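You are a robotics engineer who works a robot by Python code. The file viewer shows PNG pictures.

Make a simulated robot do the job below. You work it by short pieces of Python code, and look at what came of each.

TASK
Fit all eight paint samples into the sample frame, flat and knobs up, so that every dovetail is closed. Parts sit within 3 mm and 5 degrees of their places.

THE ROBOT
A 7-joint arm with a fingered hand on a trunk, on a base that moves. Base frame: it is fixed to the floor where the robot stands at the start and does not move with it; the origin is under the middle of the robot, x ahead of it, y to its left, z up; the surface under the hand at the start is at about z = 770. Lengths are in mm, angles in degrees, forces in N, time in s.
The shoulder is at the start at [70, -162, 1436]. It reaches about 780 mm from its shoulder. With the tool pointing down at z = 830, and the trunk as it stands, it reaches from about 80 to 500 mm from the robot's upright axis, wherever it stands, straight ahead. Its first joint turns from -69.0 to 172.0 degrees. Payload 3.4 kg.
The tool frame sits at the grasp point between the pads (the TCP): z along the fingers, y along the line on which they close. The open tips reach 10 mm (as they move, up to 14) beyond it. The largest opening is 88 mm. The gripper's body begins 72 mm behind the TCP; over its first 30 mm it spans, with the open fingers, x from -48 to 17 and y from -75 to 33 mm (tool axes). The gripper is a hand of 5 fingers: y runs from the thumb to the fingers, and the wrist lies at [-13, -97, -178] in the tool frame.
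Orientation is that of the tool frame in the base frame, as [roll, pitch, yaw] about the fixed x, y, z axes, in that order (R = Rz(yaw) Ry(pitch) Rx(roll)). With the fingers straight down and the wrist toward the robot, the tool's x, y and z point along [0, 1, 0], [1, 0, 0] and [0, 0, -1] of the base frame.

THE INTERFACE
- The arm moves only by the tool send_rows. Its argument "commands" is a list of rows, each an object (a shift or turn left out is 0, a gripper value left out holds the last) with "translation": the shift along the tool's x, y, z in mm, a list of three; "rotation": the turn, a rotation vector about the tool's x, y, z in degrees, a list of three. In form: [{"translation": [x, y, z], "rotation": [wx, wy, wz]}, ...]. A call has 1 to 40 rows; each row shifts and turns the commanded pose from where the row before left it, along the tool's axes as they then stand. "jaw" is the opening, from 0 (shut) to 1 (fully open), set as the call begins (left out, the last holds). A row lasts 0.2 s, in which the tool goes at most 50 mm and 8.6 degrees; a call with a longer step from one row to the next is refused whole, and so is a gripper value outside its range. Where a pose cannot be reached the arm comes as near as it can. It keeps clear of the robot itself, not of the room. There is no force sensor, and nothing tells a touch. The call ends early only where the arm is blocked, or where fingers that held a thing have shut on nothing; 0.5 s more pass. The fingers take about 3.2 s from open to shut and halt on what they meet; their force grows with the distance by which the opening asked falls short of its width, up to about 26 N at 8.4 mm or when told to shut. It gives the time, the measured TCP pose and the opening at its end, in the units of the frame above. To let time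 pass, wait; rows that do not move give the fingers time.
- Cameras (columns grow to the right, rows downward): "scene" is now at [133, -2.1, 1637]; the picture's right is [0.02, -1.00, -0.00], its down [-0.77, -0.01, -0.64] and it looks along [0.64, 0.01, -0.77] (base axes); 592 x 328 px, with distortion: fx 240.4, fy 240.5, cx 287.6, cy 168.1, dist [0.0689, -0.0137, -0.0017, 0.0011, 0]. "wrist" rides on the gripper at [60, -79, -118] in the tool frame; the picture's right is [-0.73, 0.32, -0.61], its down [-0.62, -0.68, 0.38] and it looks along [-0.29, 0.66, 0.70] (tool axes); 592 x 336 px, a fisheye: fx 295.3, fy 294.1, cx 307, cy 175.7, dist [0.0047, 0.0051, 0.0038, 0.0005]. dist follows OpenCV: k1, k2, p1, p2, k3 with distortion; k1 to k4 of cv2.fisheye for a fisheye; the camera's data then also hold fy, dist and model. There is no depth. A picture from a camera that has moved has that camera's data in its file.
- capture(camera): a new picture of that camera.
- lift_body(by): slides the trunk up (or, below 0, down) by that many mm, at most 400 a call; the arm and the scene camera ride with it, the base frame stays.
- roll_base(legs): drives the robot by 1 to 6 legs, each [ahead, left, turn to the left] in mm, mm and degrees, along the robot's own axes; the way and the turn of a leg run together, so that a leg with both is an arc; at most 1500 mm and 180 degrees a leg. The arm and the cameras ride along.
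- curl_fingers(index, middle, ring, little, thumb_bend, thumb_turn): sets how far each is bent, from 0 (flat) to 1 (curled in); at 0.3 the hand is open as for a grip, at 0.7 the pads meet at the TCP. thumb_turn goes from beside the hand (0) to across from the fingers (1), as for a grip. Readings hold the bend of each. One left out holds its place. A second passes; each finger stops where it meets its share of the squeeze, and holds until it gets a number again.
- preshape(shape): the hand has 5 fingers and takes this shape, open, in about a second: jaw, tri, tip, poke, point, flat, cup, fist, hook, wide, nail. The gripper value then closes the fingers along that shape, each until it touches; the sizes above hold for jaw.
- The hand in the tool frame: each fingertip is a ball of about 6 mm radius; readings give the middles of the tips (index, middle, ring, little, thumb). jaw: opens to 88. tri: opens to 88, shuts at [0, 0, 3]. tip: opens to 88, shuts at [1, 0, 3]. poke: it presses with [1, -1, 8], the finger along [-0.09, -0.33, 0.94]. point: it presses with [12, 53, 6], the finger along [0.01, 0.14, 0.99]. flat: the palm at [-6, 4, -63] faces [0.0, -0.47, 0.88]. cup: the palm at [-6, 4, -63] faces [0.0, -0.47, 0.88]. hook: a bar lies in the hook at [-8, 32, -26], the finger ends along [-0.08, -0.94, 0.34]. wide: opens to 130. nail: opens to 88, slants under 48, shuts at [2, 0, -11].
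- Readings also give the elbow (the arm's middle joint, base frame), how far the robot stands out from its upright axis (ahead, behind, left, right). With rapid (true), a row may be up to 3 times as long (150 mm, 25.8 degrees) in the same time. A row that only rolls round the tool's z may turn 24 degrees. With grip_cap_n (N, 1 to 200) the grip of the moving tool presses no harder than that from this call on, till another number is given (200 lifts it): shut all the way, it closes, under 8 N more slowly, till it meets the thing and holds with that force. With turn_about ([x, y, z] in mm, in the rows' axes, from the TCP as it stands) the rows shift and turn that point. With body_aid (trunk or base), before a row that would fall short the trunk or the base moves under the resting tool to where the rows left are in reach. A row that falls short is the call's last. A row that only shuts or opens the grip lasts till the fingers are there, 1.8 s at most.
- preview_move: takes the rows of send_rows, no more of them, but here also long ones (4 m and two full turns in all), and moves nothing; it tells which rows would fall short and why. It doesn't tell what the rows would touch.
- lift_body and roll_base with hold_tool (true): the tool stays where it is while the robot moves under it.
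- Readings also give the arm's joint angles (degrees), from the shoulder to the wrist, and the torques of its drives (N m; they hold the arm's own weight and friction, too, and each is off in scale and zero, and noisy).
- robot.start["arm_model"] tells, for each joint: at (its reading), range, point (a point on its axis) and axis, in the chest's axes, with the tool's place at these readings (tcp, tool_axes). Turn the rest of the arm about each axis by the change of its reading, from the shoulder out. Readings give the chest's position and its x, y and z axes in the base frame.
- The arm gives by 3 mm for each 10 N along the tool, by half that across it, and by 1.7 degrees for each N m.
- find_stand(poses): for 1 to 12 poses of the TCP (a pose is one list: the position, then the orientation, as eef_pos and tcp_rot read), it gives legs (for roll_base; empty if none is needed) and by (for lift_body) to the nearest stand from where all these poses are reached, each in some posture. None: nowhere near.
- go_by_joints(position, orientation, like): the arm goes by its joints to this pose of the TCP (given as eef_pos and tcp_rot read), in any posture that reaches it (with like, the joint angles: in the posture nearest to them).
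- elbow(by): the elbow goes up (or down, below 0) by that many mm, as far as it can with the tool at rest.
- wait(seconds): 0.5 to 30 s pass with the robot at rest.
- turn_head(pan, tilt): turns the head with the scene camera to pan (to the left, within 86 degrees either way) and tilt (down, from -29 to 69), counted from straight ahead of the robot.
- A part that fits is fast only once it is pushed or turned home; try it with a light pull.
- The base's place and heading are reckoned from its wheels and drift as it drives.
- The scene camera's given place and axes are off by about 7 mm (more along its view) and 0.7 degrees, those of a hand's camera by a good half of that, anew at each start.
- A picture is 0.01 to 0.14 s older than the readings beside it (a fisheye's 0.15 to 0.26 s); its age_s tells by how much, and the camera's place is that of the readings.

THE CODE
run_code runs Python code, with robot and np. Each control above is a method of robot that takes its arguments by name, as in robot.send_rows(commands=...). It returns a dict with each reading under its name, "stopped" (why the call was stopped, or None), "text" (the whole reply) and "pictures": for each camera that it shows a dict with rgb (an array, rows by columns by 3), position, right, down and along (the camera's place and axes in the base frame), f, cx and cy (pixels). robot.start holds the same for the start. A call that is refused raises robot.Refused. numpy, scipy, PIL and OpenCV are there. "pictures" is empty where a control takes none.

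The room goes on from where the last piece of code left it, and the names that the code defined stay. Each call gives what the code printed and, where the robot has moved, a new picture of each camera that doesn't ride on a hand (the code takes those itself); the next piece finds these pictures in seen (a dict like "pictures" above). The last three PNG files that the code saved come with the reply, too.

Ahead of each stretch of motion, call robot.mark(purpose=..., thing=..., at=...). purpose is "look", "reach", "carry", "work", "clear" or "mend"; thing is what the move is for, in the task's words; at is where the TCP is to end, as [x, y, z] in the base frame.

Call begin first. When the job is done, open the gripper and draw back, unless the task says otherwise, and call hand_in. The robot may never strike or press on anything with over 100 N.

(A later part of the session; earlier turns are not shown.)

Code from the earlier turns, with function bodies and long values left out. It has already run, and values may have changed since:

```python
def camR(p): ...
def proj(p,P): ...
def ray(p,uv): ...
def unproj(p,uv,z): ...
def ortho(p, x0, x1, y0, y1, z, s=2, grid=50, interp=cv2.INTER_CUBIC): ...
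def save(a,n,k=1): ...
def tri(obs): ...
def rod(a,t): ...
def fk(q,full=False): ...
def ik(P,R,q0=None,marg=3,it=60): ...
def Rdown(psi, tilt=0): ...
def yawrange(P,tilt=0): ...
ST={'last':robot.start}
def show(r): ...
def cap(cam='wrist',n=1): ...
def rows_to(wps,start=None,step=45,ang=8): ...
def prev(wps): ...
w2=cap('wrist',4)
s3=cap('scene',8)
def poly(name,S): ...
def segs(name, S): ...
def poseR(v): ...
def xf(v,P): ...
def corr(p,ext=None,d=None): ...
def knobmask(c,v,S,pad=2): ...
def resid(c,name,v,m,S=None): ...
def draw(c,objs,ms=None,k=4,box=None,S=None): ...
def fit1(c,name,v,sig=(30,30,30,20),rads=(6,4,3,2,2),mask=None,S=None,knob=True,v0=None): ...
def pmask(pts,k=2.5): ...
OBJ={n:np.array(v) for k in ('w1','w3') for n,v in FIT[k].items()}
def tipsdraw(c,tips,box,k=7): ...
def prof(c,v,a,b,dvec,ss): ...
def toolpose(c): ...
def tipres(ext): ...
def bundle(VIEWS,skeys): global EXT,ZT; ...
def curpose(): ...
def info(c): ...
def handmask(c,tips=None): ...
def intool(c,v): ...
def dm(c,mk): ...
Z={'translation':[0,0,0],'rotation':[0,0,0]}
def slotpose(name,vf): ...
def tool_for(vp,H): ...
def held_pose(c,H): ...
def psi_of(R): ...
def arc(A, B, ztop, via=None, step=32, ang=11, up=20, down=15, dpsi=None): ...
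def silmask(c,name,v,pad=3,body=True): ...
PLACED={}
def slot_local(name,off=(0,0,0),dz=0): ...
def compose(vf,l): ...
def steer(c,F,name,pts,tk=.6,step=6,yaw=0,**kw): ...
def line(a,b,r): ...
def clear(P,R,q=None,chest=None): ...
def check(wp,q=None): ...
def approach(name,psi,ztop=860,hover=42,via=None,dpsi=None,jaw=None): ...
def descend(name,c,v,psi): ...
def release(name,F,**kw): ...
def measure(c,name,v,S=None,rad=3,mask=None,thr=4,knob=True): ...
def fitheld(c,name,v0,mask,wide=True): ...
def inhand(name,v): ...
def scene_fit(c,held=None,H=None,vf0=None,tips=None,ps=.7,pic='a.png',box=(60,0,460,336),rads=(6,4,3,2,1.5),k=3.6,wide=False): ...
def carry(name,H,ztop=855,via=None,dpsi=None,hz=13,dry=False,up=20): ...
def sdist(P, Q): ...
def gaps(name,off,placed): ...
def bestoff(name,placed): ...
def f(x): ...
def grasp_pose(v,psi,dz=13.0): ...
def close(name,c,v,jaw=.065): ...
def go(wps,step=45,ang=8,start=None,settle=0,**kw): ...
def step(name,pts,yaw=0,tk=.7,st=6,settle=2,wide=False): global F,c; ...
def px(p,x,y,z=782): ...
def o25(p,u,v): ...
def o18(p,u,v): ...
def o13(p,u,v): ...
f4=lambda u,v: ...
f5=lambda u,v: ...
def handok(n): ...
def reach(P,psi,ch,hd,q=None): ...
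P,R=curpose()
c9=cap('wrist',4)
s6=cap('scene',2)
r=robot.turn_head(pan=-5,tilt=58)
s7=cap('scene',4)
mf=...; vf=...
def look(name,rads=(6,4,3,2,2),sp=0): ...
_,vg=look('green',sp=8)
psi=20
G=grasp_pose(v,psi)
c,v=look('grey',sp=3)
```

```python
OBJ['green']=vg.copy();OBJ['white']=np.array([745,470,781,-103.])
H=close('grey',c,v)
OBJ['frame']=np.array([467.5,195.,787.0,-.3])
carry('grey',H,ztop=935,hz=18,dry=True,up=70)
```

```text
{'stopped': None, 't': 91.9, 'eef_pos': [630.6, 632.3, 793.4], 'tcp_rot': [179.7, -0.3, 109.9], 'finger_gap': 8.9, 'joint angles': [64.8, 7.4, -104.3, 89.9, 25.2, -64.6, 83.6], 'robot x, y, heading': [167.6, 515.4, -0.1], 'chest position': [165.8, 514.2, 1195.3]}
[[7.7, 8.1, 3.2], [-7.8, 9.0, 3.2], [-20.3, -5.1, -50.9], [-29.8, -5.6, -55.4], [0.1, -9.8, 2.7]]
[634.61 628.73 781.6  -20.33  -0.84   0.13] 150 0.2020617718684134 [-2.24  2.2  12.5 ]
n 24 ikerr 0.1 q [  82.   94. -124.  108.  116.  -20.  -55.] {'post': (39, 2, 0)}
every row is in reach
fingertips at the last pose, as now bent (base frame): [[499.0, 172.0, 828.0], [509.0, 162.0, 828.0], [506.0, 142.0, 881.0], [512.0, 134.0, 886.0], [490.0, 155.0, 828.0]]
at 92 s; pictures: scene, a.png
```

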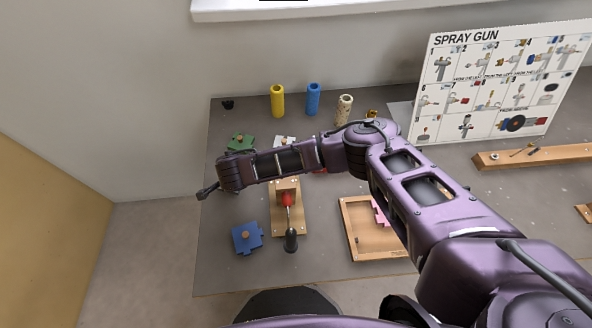

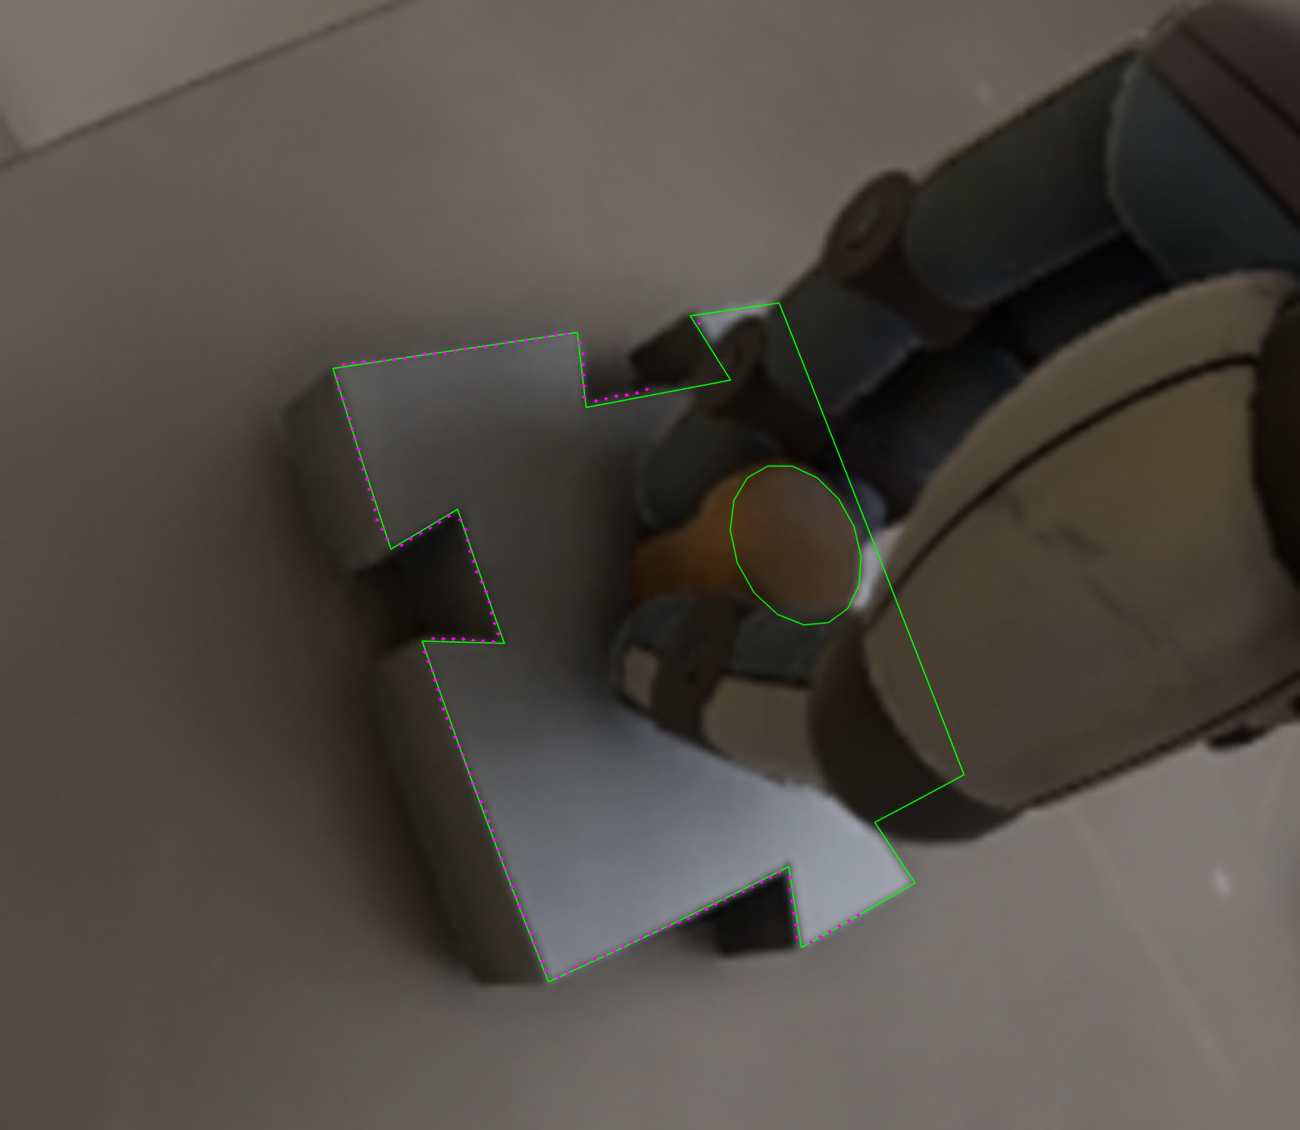

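```python
PLACED['pink']=np.array([.35,-.1,-.83]);PLACED['red']=np.array([.2,-.55,0])
c,F=carry('grey',H,ztop=935,hz=18,up=70)
```

```text
n 24 ikerr 0.1 q [  82.   94. -124.  108.  116.  -20.  -55.] {'post': (39, 2, 0)}
{'stopped': None, 't': 98.1, 'eef_pos': [499.2, 160.8, 831.1], 'tcp_rot': [179.3, -0.8, 129.8], 'finger_gap': 8.9, 'joint angles': [89.7, 93.9, -130.5, 109.4, 111.6, -20.0, -50.7], 'robot x, y, heading': [167.6, 515.4, -0.1], 'chest position': [166.4, 511.8, 1194.7]}
[[7.7, 8.1, 3.2], [-7.1, 8.4, 3.1], [-21.5, -5.3, -50.9], [-29.8, -5.6, -55.4], [0.1, -13.5, 2.0]]
tool [498.87 161.02 830.7 ] [179.45  -0.84 129.8 ]
held [500.58 160.71 818.18   0.98   1.86   0.96] n 157 e 0.36 intool [-1.51  1.01 12.51] turn in hand [-0.5  2.1 -1.4]
frame [464.88 192.94 787.81  -0.45  -0.08   0.08   2.7 ] {'frame': (292, 0.08), 'yellow': (51, 0.07), 'red': (241, 0.19), 'teal': (39, 0.08), 'pink': (140, 0.13)}
placed {'yellow': [-0.33, -0.17, -0.69], 'red': [0.32, -0.12, 0.1], 'teal': [0.24, -0.62, 0.75], 'pink': [0.45, -0.03, -0.68]}
bottom rel slot (z over rim), yaw, tilt [ 2.59  1.6  15.79  1.43  1.94  0.88]
at 98 s; pictures: scene, a.png
```

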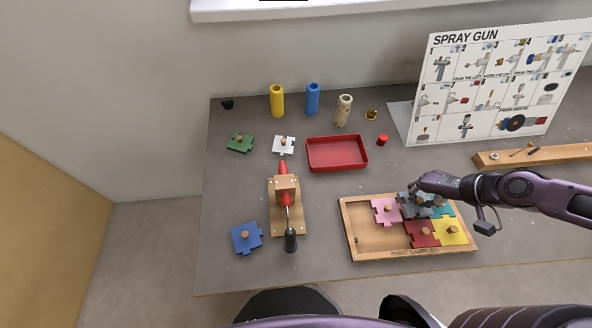

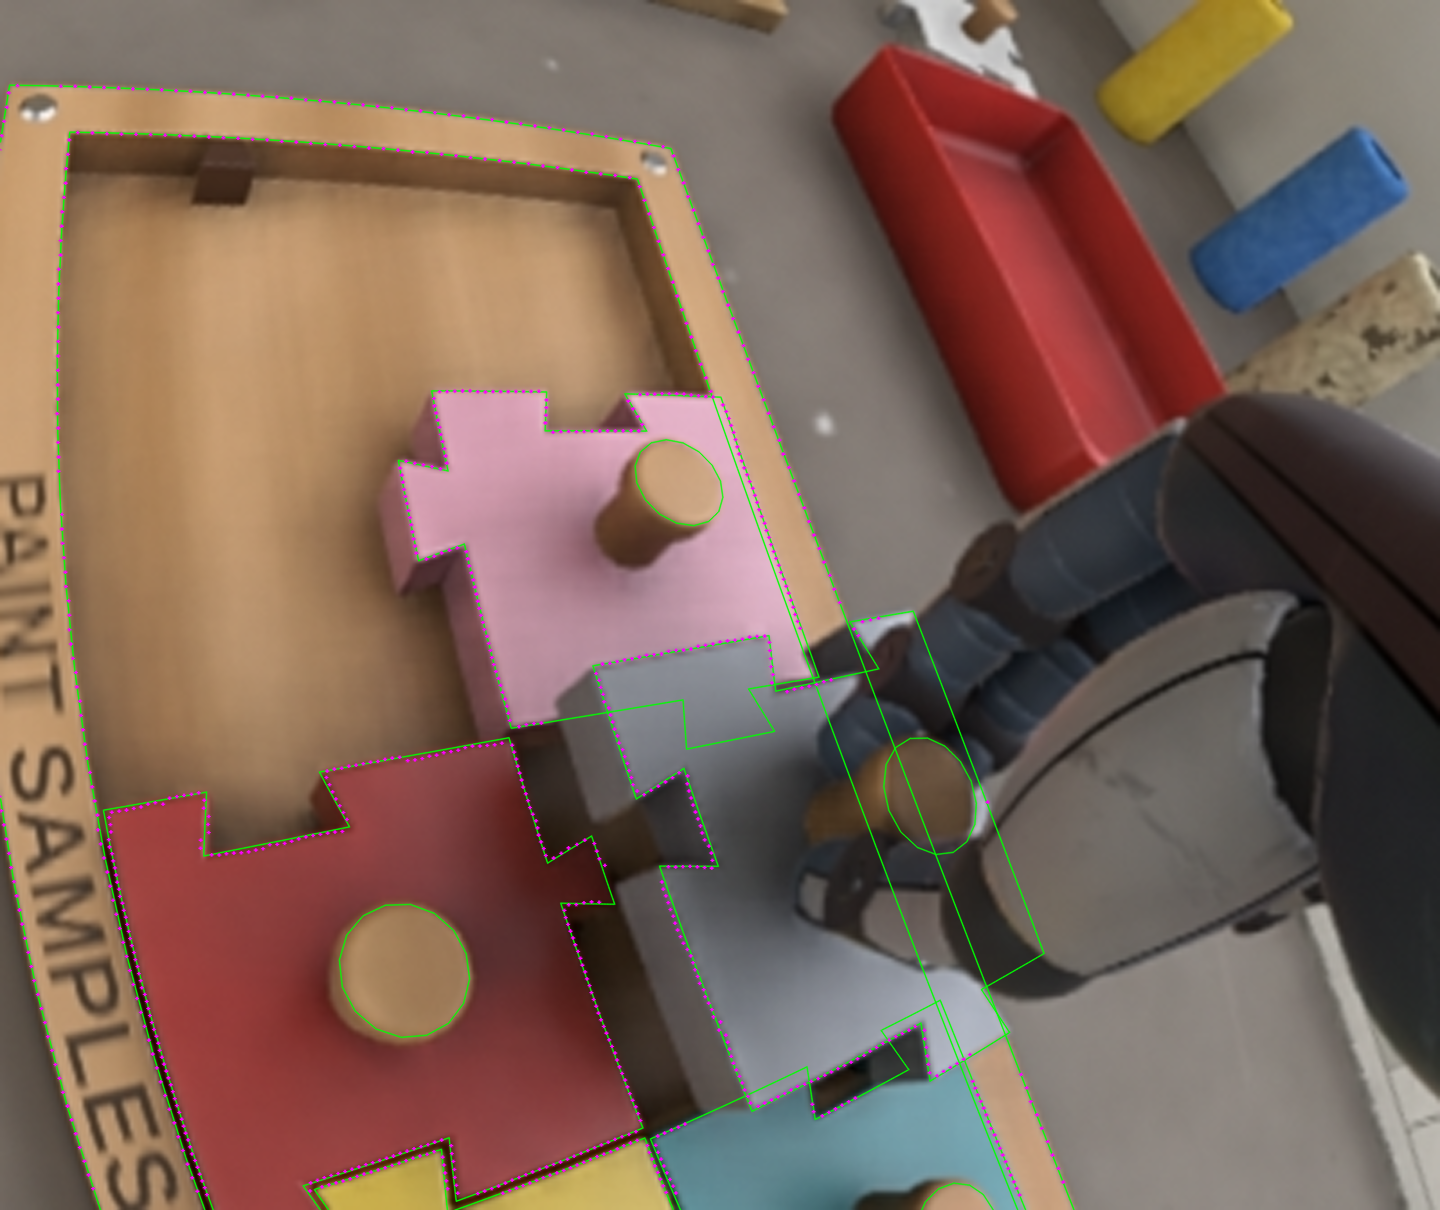

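```python
OBJ['frame']=F['vf'][:4].copy()
for n in PLACED: PLACED[n]=(PLACED[n]+2*F['off'][n])/3
b=bestoff('grey',PLACED)
step('grey',[(b[0],b[1],5.5)],b[2],tk=.8,st=5);print(ST['last']['fingertips'])
save(draw(corr(c),{},k=6,box=(170,130,400,336)),'b.png')
```

```text
best [ 0.09 -0.19 -0.04] play 0.72
{'stopped': None, 't': 99.6, 'eef_pos': [495.5, 160.9, 820.3], 'tcp_rot': [179.9, 0.6, 128.6], 'finger_gap': 8.1, 'joint angles': [87.5, 93.1, -131.1, 109.9, 105.4, -15.9, -45.1], 'robot x, y, heading': [167.6, 515.4, -0.1], 'chest position': [166.4, 511.8, 1194.7]}
held [497.68 158.79 807.78  -1.42   0.34   1.31] n 154 e 0.34 intool [-1.6   1.03 12.24] turn in hand [0.7 0.5 1.1]
frame [464.87 192.   787.82  -0.53  -0.05  -0.08   2.62] {'frame': (309, 0.08), 'yellow': (58, 0.08), 'red': (165, 0.18), 'teal': (29, 0.11), 'pink': (144, 0.14)}
placed {'yellow': [-0.03, -0.38, -0.76], 'red': [0.76, -0.3, -0.1], 'teal': [0.67, -0.41, 0.19], 'pink': [0.65, 0.01, -0.61]}
bottom rel slot (z over rim), yaw, tilt [-0.31  0.27  5.29 -0.89  0.39  1.39]
play now -0.52
[[7.7, 8.1, 3.2], [-7.1, 8.4, 3.1], [-21.1, -3.4, -54.6], [-31.0, -4.3, -58.8], [-0.2, -11.5, 2.0]]
at 100 s; pictures: scene, a.png, b.png
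```

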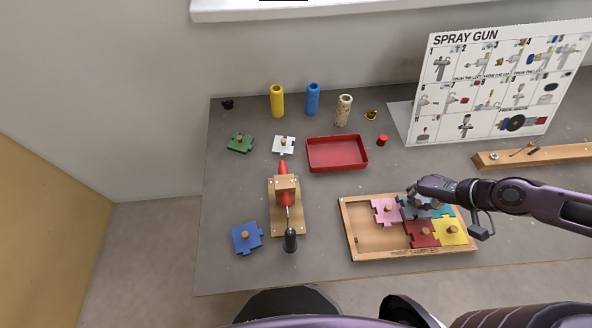

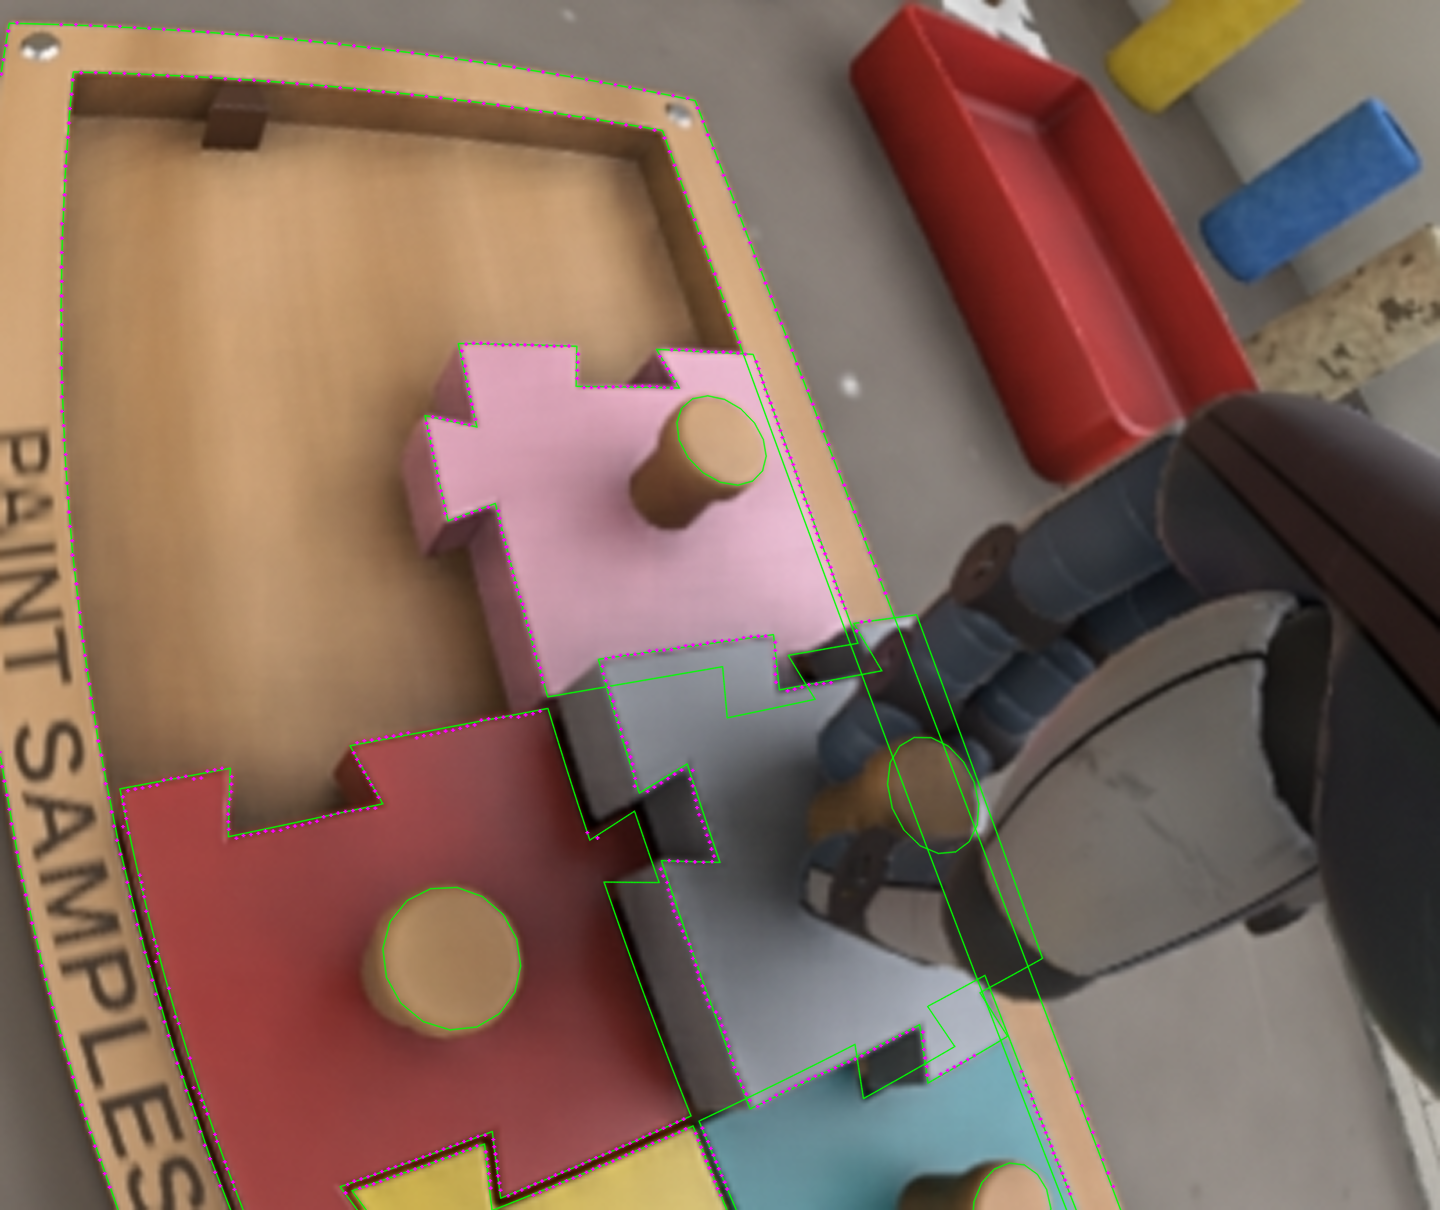

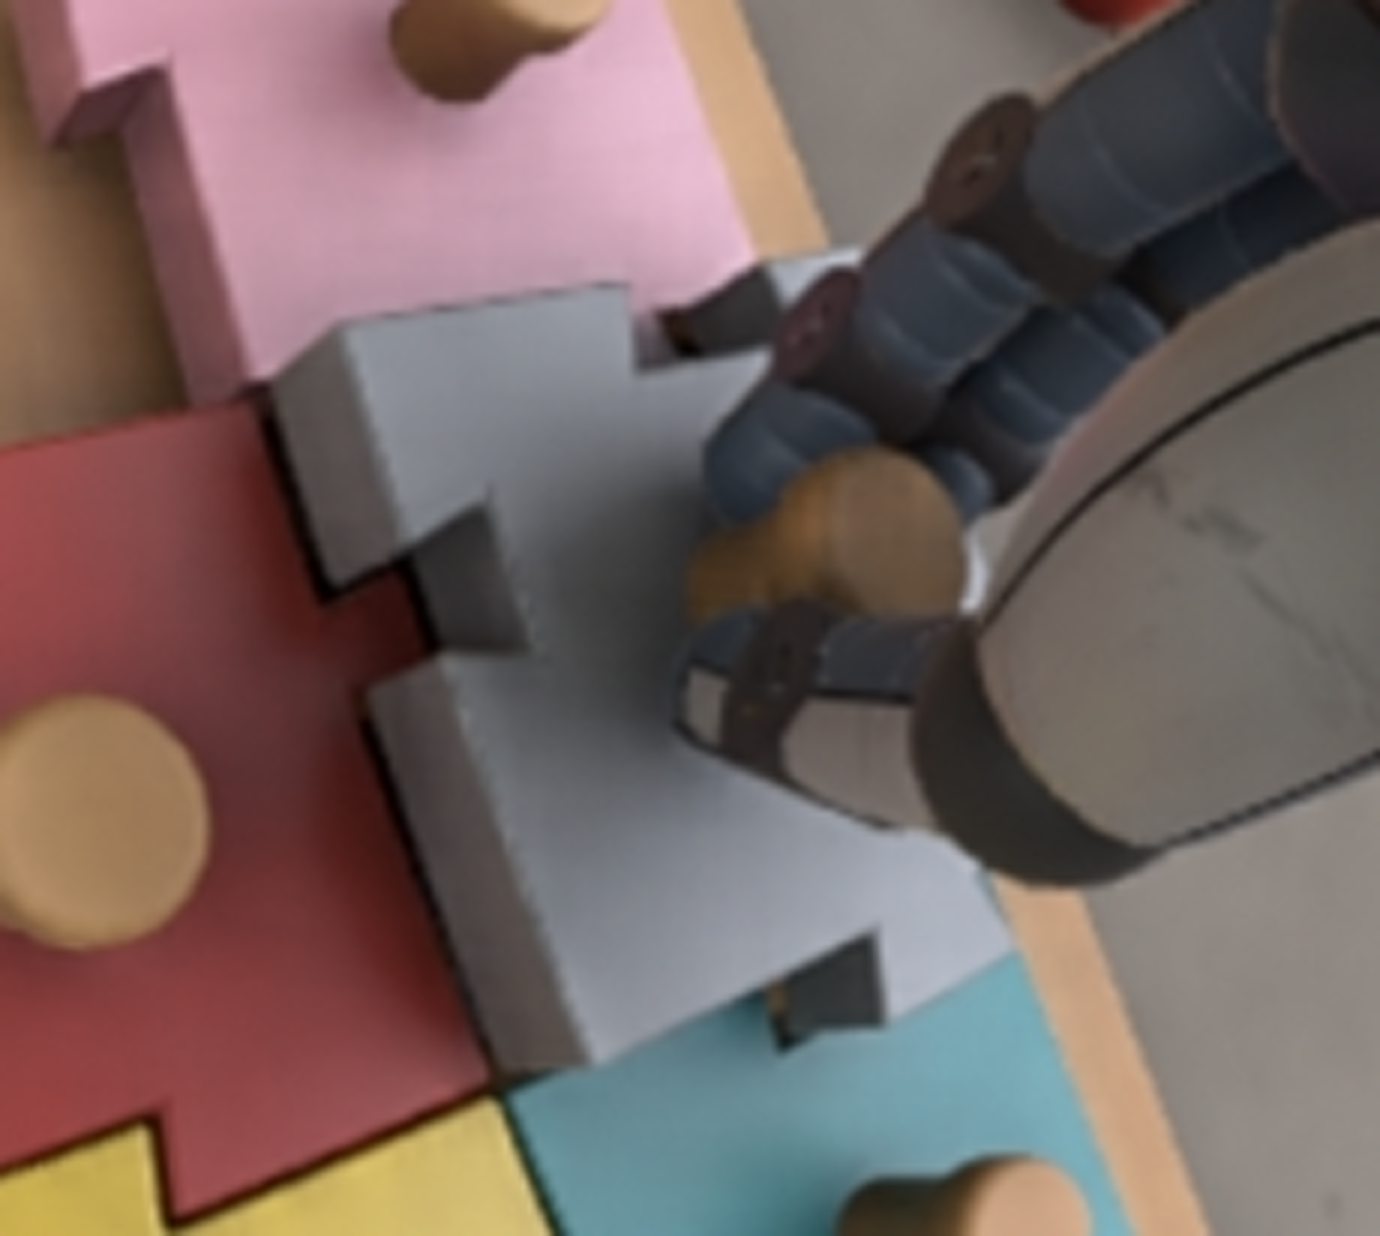

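```python
b=bestoff('grey',F['off'])
step('grey',[(b[0],b[1],4.0)],b[2],tk=.5,st=5);print(ST['last']['fingertips'])
save(draw(corr(c),{},k=6,box=(170,130,400,336)),'a.png')
```

```text
best [ 0.36 -0.11 -0.06] play 0.44
{'stopped': None, 't': 100.4, 'eef_pos': [494.8, 159.8, 819.1], 'tcp_rot': [179.6, 1.4, 129.2], 'finger_gap': 7.5, 'joint angles': [87.2, 93.3, -131.3, 110.1, 105.1, -15.1, -45.9], 'robot x, y, heading': [167.6, 515.4, -0.1], 'chest position': [166.4, 511.8, 1194.7]}
held [496.65 159.55 806.83  -0.69  -0.52   0.66] n 157 e 0.29 intool [-0.91  0.87 12.28] turn in hand [ 0.2 -0.2 -0.1]
frame [464.81 193.05 787.56  -0.44  -0.03  -0.08   2.58] {'frame': (300, 0.08), 'yellow': (64, 0.06), 'red': (192, 0.14), 'teal': (28, 0.1), 'pink': (144, 0.12)}
placed {'yellow': [0.06, -0.49, -0.72], 'red': [0.79, -0.4, -0.14], 'teal': [0.84, -0.41, 0.27], 'pink': [0.76, -0.01, -0.68]}
bottom rel slot (z over rim), yaw, tilt [-1.17 -0.3   4.61 -0.25 -0.49  0.74]
play now -0.88
[[7.5, 8.5, 2.7], [-7.1, 8.4, 3.1], [-21.1, -3.4, -54.6], [-31.0, -4.3, -58.8], [-0.7, -12.5, 2.4]]
at 100 s; pictures: scene, a.png
```

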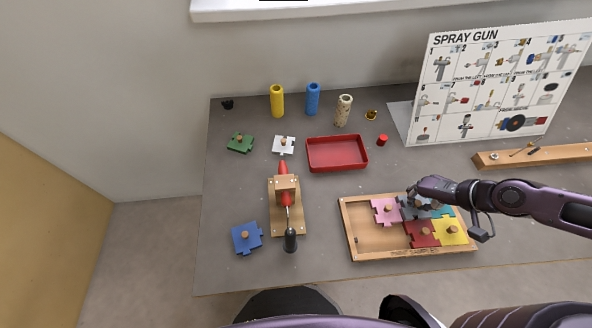

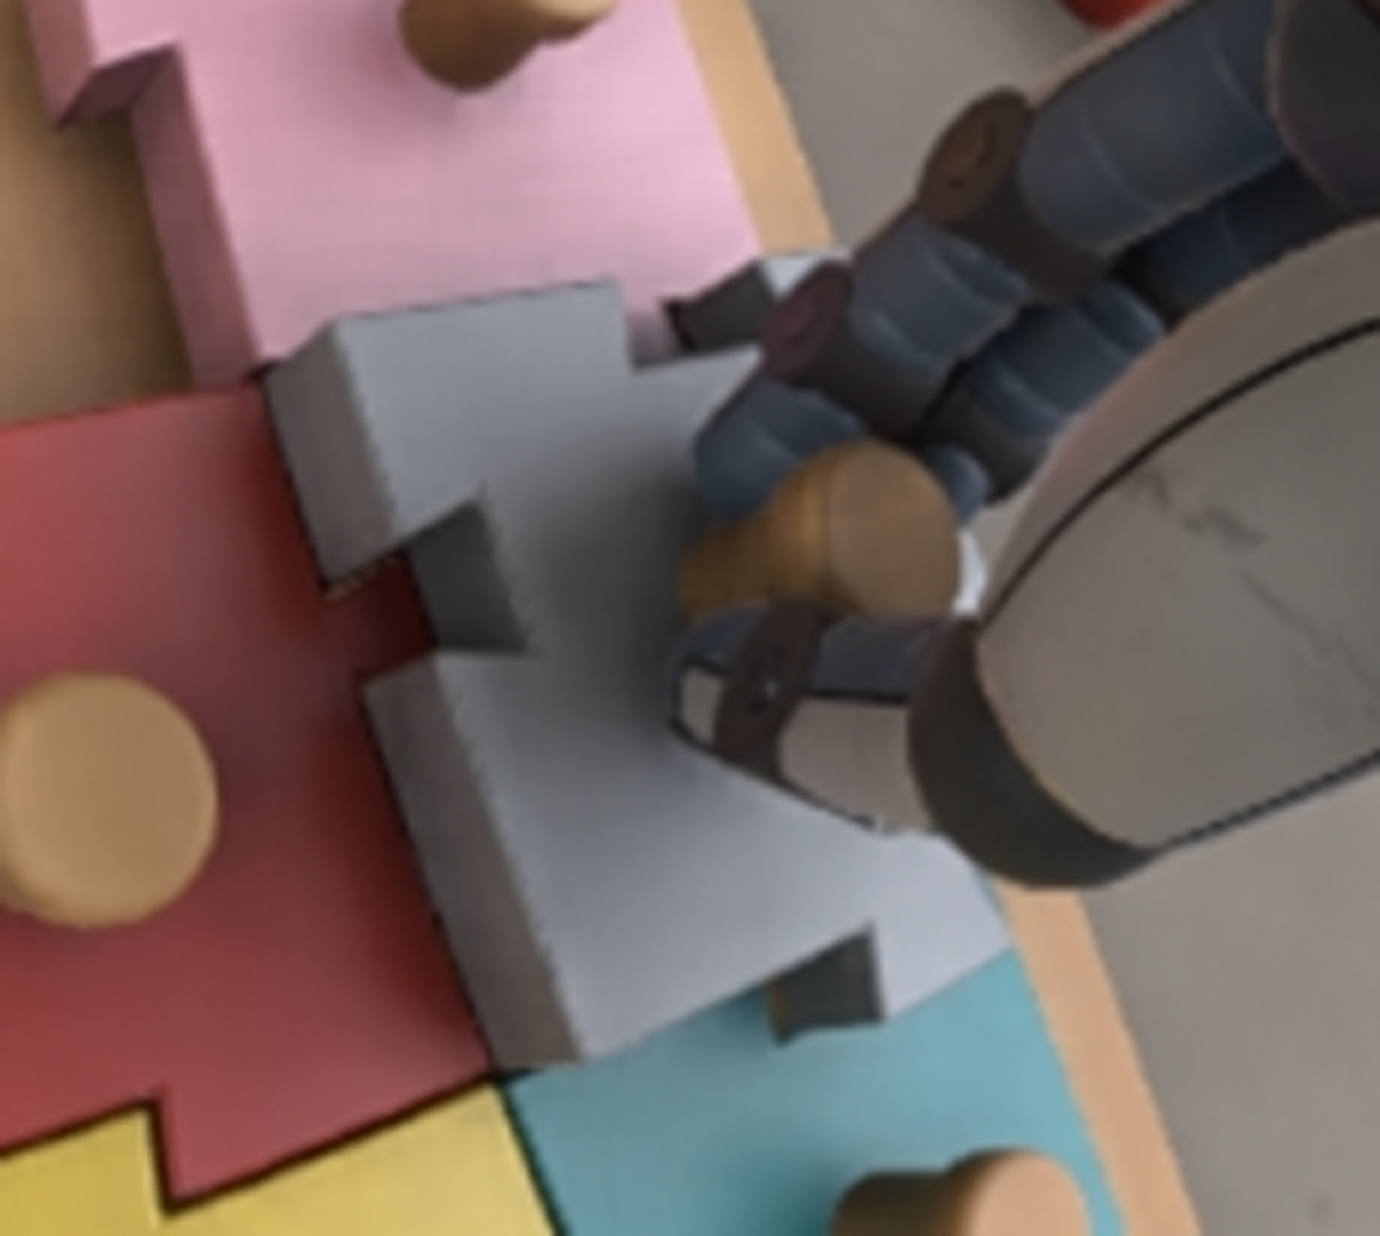

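```python
step('grey',[(.55,-.15,3.8)],F['err'][3],tk=0,st=5);print(ST['last']['fingertips'])
save(draw(corr(c),{},k=6,box=(170,130,400,336)),'a.png')
```

```text
{'stopped': None, 't': 101.5, 'eef_pos': [497.3, 160.3, 818.6], 'tcp_rot': [179.6, 1.4, 129.2], 'finger_gap': 7.3, 'joint angles': [87.2, 92.8, -131.4, 109.7, 105.8, -14.9, -46.5], 'robot x, y, heading': [167.6, 515.4, -0.1], 'chest position': [166.4, 511.8, 1194.7]}
held [498.66 159.23 805.13  -1.44  -0.48   1.37] n 156 e 0.37 intool [-1.44  0.89 12.52] turn in hand [0.6 0.5 0.8]
frame [464.9  193.11 787.07  -0.45  -0.01  -0.19   2.57] {'frame': (299, 0.07), 'yellow': (61, 0.09), 'red': (190, 0.17), 'teal': (29, 0.11), 'pink': (145, 0.14)}
placed {'yellow': [0.1, -0.46, -0.73], 'red': [0.78, -0.41, -0.07], 'teal': [0.88, -0.41, 0.33], 'pink': [0.79, 0.08, -0.61]}
bottom rel slot (z over rim), yaw, tilt [ 0.59 -0.64  3.35 -0.98 -0.47  1.56]
play now -0.31
[[6.6, 7.5, 3.0], [-8.4, 8.7, 2.3], [-21.1, -3.4, -54.6], [-31.0, -4.3, -58.8], [0.0, -11.5, 2.5]]
at 102 s; pictures: scene, a.png
```

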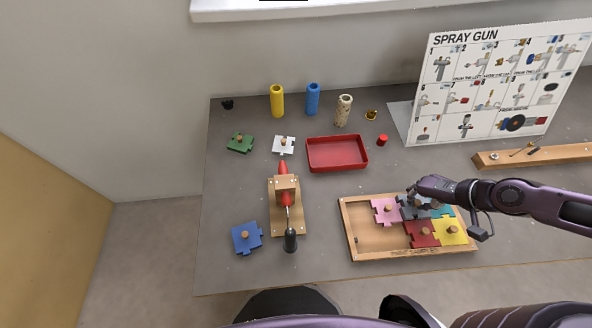

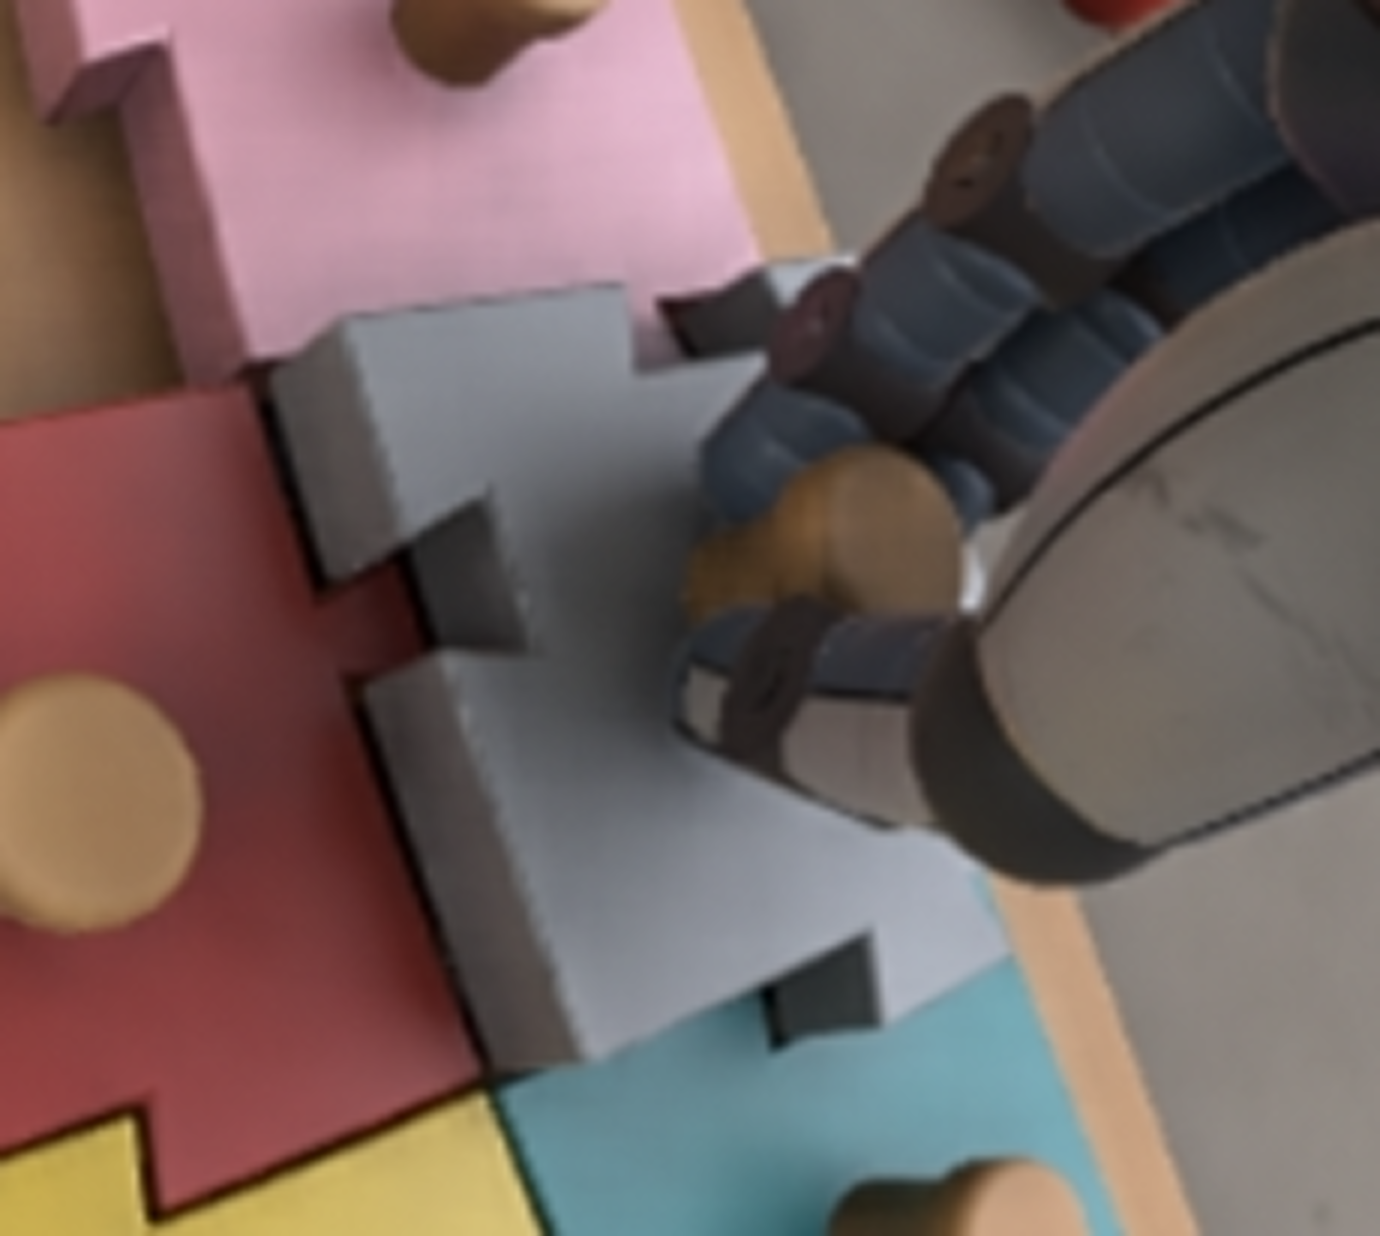

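```python
step('grey',[(.5,-.1,2.5),(.5,-.1,-.5)],-.3,tk=0,st=1.6);print(ST['last']['fingertips'])
save(draw(corr(c),{},k=6,box=(170,130,400,336)),'a.png')
```

```text
{'stopped': None, 't': 102.8, 'eef_pos': [497.0, 160.0, 814.1], 'tcp_rot': [179.5, 1.3, 130.2], 'finger_gap': 7.4, 'joint angles': [87.2, 92.0, -132.3, 108.8, 110.8, -14.5, -51.9], 'robot x, y, heading': [167.6, 515.4, -0.1], 'chest position': [166.3, 511.8, 1194.7]}
held [498.76 158.35 802.2    0.04  -0.31   0.98] n 159 e 0.37 intool [-1.3   0.73 12.37] turn in hand [-0.4 -0.1 -0.6]
frame [465.04 192.02 787.72  -0.51  -0.19  -0.17   2.61] {'frame': (292, 0.08), 'yellow': (64, 0.07), 'red': (195, 0.16), 'teal': (27, 0.08), 'pink': (142, 0.14)}
placed {'yellow': [0.02, -0.44, -0.71], 'red': [0.75, -0.39, -0.03], 'teal': [0.92, -0.41, 0.04], 'pink': [0.96, -0.02, -0.22]}
bottom rel slot (z over rim), yaw, tilt [ 0.67 -0.35 -0.32  0.55 -0.12  1.15]
play now -0.15
[[6.6, 7.5, 3.0], [-6.8, 7.5, 2.8], [-21.1, -3.4, -54.6], [-31.0, -4.3, -58.8], [0.2, -12.0, 1.6]]
at 103 s; pictures: scene, a.png
```

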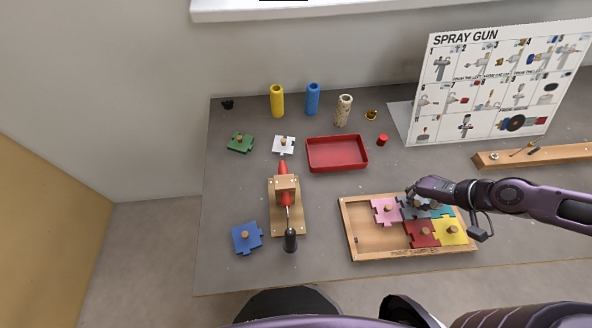

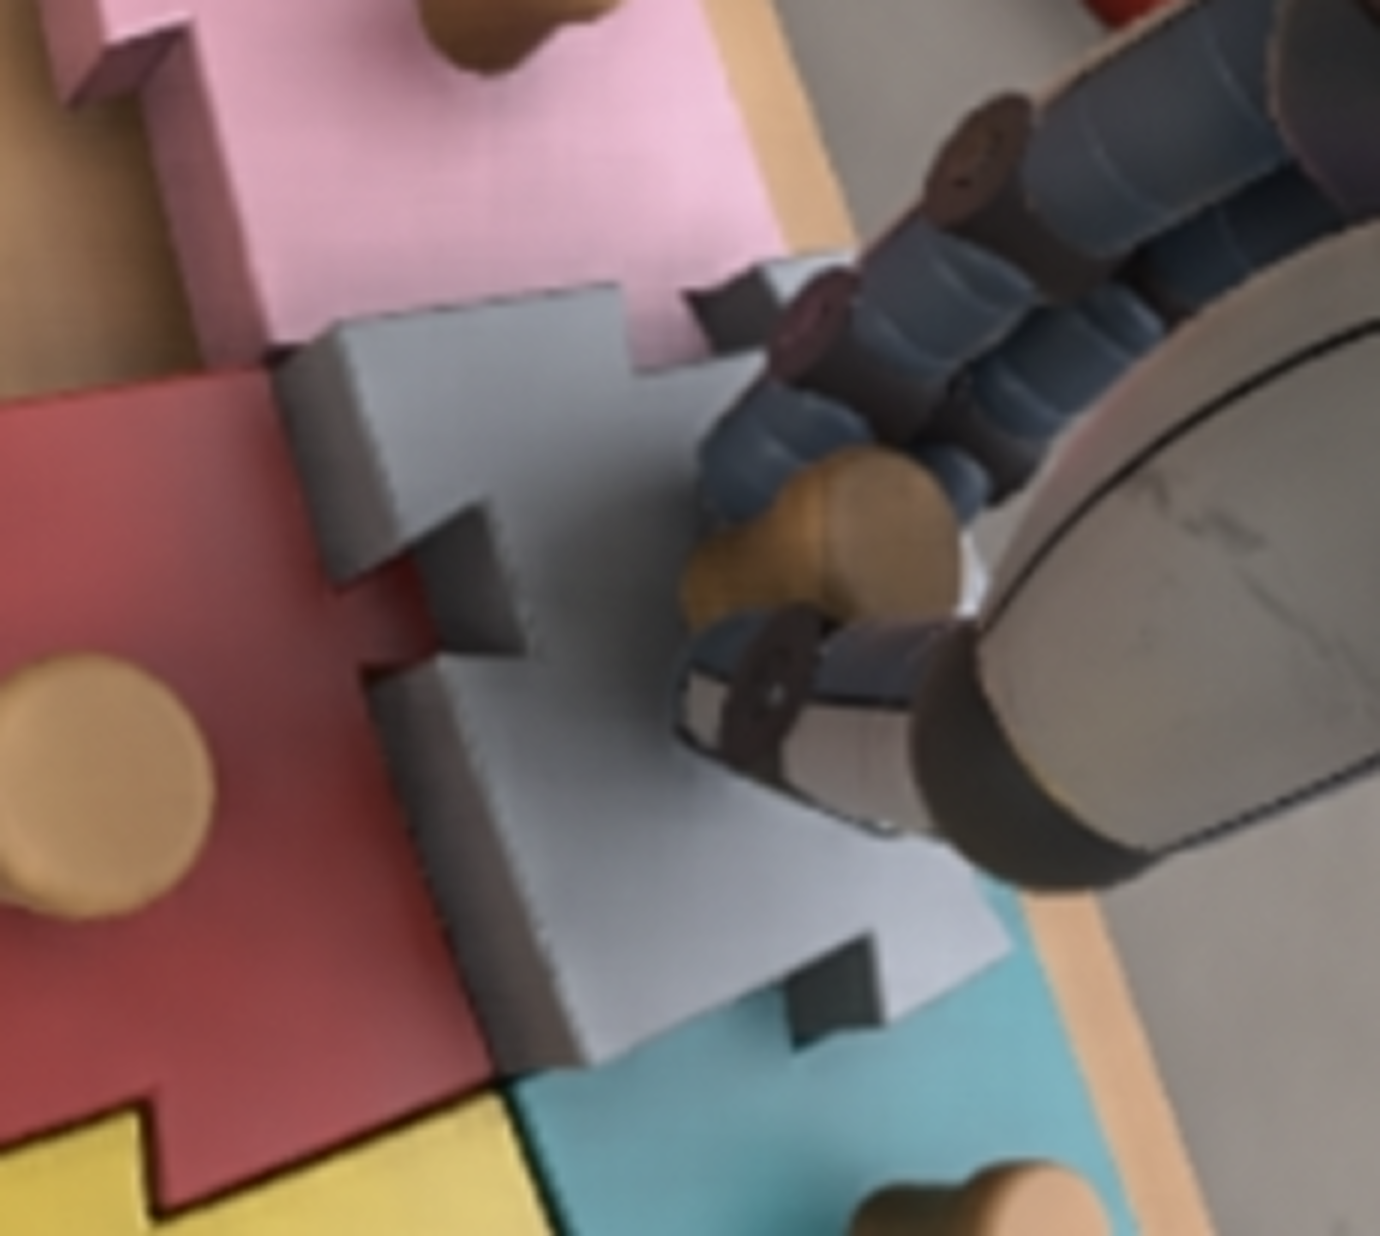

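```python
step('grey',[(.1,-.1,-3),(.1,-.1,-12.3)],.2,tk=0,st=3.2);print(ST['last']['fingertips'])
save(draw(corr(c),{},k=6,box=(170,130,400,336)),'a.png')
```

```text
{'stopped': None, 't': 104.5, 'eef_pos': [495.9, 161.0, 802.8], 'tcp_rot': [179.6, 1.3, 129.7], 'finger_gap': 6.7, 'joint angles': [85.8, 89.9, -133.9, 107.4, 116.2, -11.1, -56.5], 'robot x, y, heading': [167.6, 515.4, -0.1], 'chest position': [166.0, 512.2, 1194.7]}
held [499.07 160.6  789.45  -0.67  -0.67   0.03] n 152 e 0.11 intool [-1.9   1.36 13.14] turn in hand [-0.3 -1.   0.2]
frame [464.72 192.85 787.21  -0.49  -0.04  -0.23   2.59] {'frame': (269, 0.07), 'yellow': (52, 0.06), 'red': (203, 0.12), 'teal': (47, 0.12), 'pink': (143, 0.11)}
placed {'yellow': [0.23, -0.25, -0.95], 'red': [0.78, 0.2, 0.76], 'teal': [1.22, -0.59, 0.12], 'pink': [1.04, 0.86, 0.05]}
bottom rel slot (z over rim), yaw, tilt [  1.47   0.98 -12.51  -0.18  -0.62   0.26]
play now -0.74
[[7.7, 6.6, 3.3], [-8.0, 7.9, 2.7], [-21.1, -3.4, -54.6], [-31.0, -4.3, -58.8], [0.2, -12.0, 1.6]]
at 105 s; pictures: scene, a.png
```

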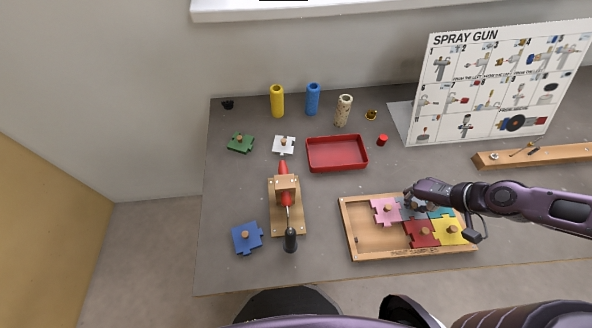

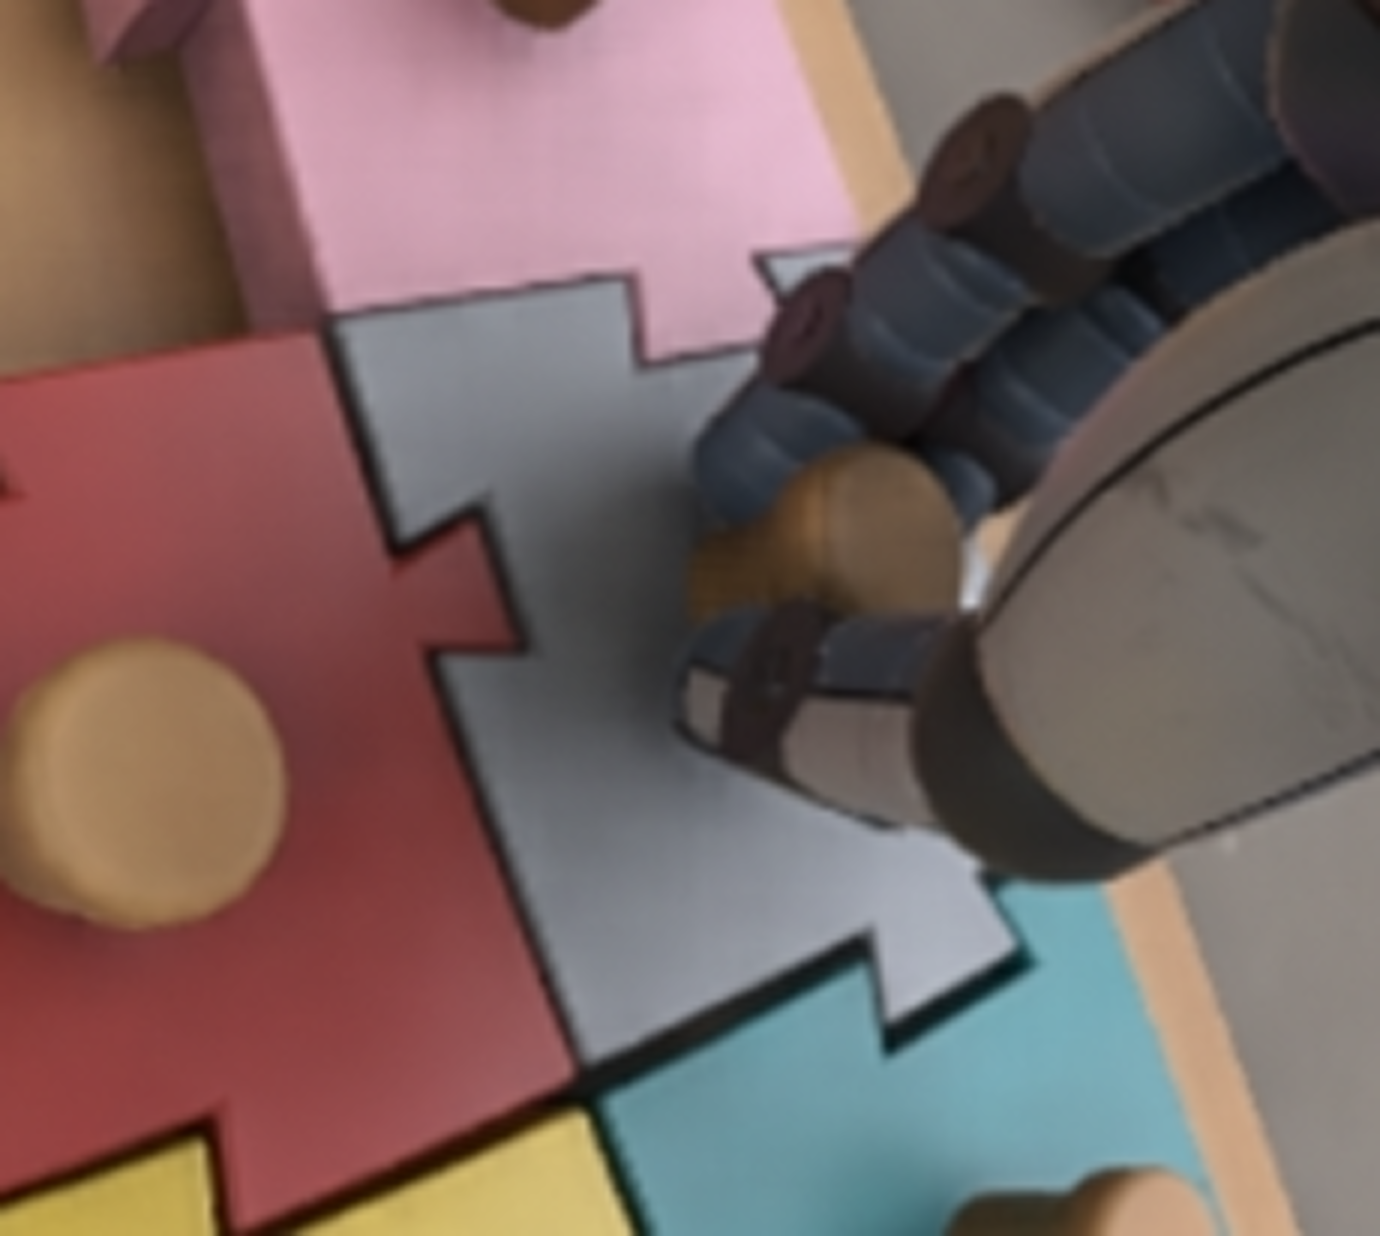

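```python
PLACED.update(F['off'])
def release(name,F,**kw):
    P,R=curpose()
    robot.mark(purpose='clear',thing=name+' paint sample',at=[float(P[0]),float(P[1]),850.])
    r=robot.send_rows(commands=[Z],jaw=0.38);show(r);print(r['fingertips'])
    PLACED[name]=F['err'][[0,1,3]]*.7
    c=cap('wrist',4);F2=scene_fit(c,vf0=F['vf'],rads=(5,3,2,1.5),**kw);PLACED.update(F2['off']);return c,F2
c,F2=release('grey',F,pic='b.png')
psi=15
G=grasp_pose(OBJ['green'],psi)
wp=arc(curpose(),G,915,step=40);check(wp);r=prev(wp)
tips=ST['last']['fingertips']
if 'every row is in reach' in r['text'] and tips[4][1]<-16 and min(tips[0][1],tips[1][1])>17:
    c,v=approach('green',psi,ztop=915)
```

```text
{'stopped': None, 't': 106.1, 'eef_pos': [495.8, 161.0, 802.3], 'tcp_rot': [179.3, 1.2, 129.6], 'finger_gap': 31.0, 'joint angles': [85.7, 89.9, -133.9, 107.4, 116.4, -11.0, -56.7], 'robot x, y, heading': [167.6, 515.4, -0.1], 'chest position': [166.3, 512.0, 1194.7]}
[[7.2, 21.0, 3.2], [-7.1, 17.6, 2.7], [-20.1, -5.4, -48.9], [-29.5, -6.3, -53.7], [1.6, -15.3, 1.0]]
frame [464.46 192.92 786.71  -0.49  -0.05  -0.25   2.53] {'frame': (269, 0.08), 'yellow': (51, 0.08), 'red': (284, 0.14), 'teal': (59, 0.13), 'pink': (184, 0.13), 'grey': (140, 0.16)}
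placed {'yellow': [0.33, -0.35, -0.96], 'red': [0.84, 0.07, 0.8], 'teal': [1.28, -0.71, 0.11], 'pink': [1.16, 0.99, 0.15], 'grey': [1.43, 0.98, -0.14]}
n 21 ikerr 0.3 q [  70.   -0. -107.   52.   47.  -42.   64.] {'post': (38, 0, 12)}
every row is in reach
fingertips at the last pose, as now bent (base frame): [[783.0, 615.0, 791.0], [784.0, 601.0, 792.0], [765.0, 581.0, 843.0], [767.0, 572.0, 848.0], [750.0, 600.0, 793.0]]
at 106 s; pictures: scene, b.png
```

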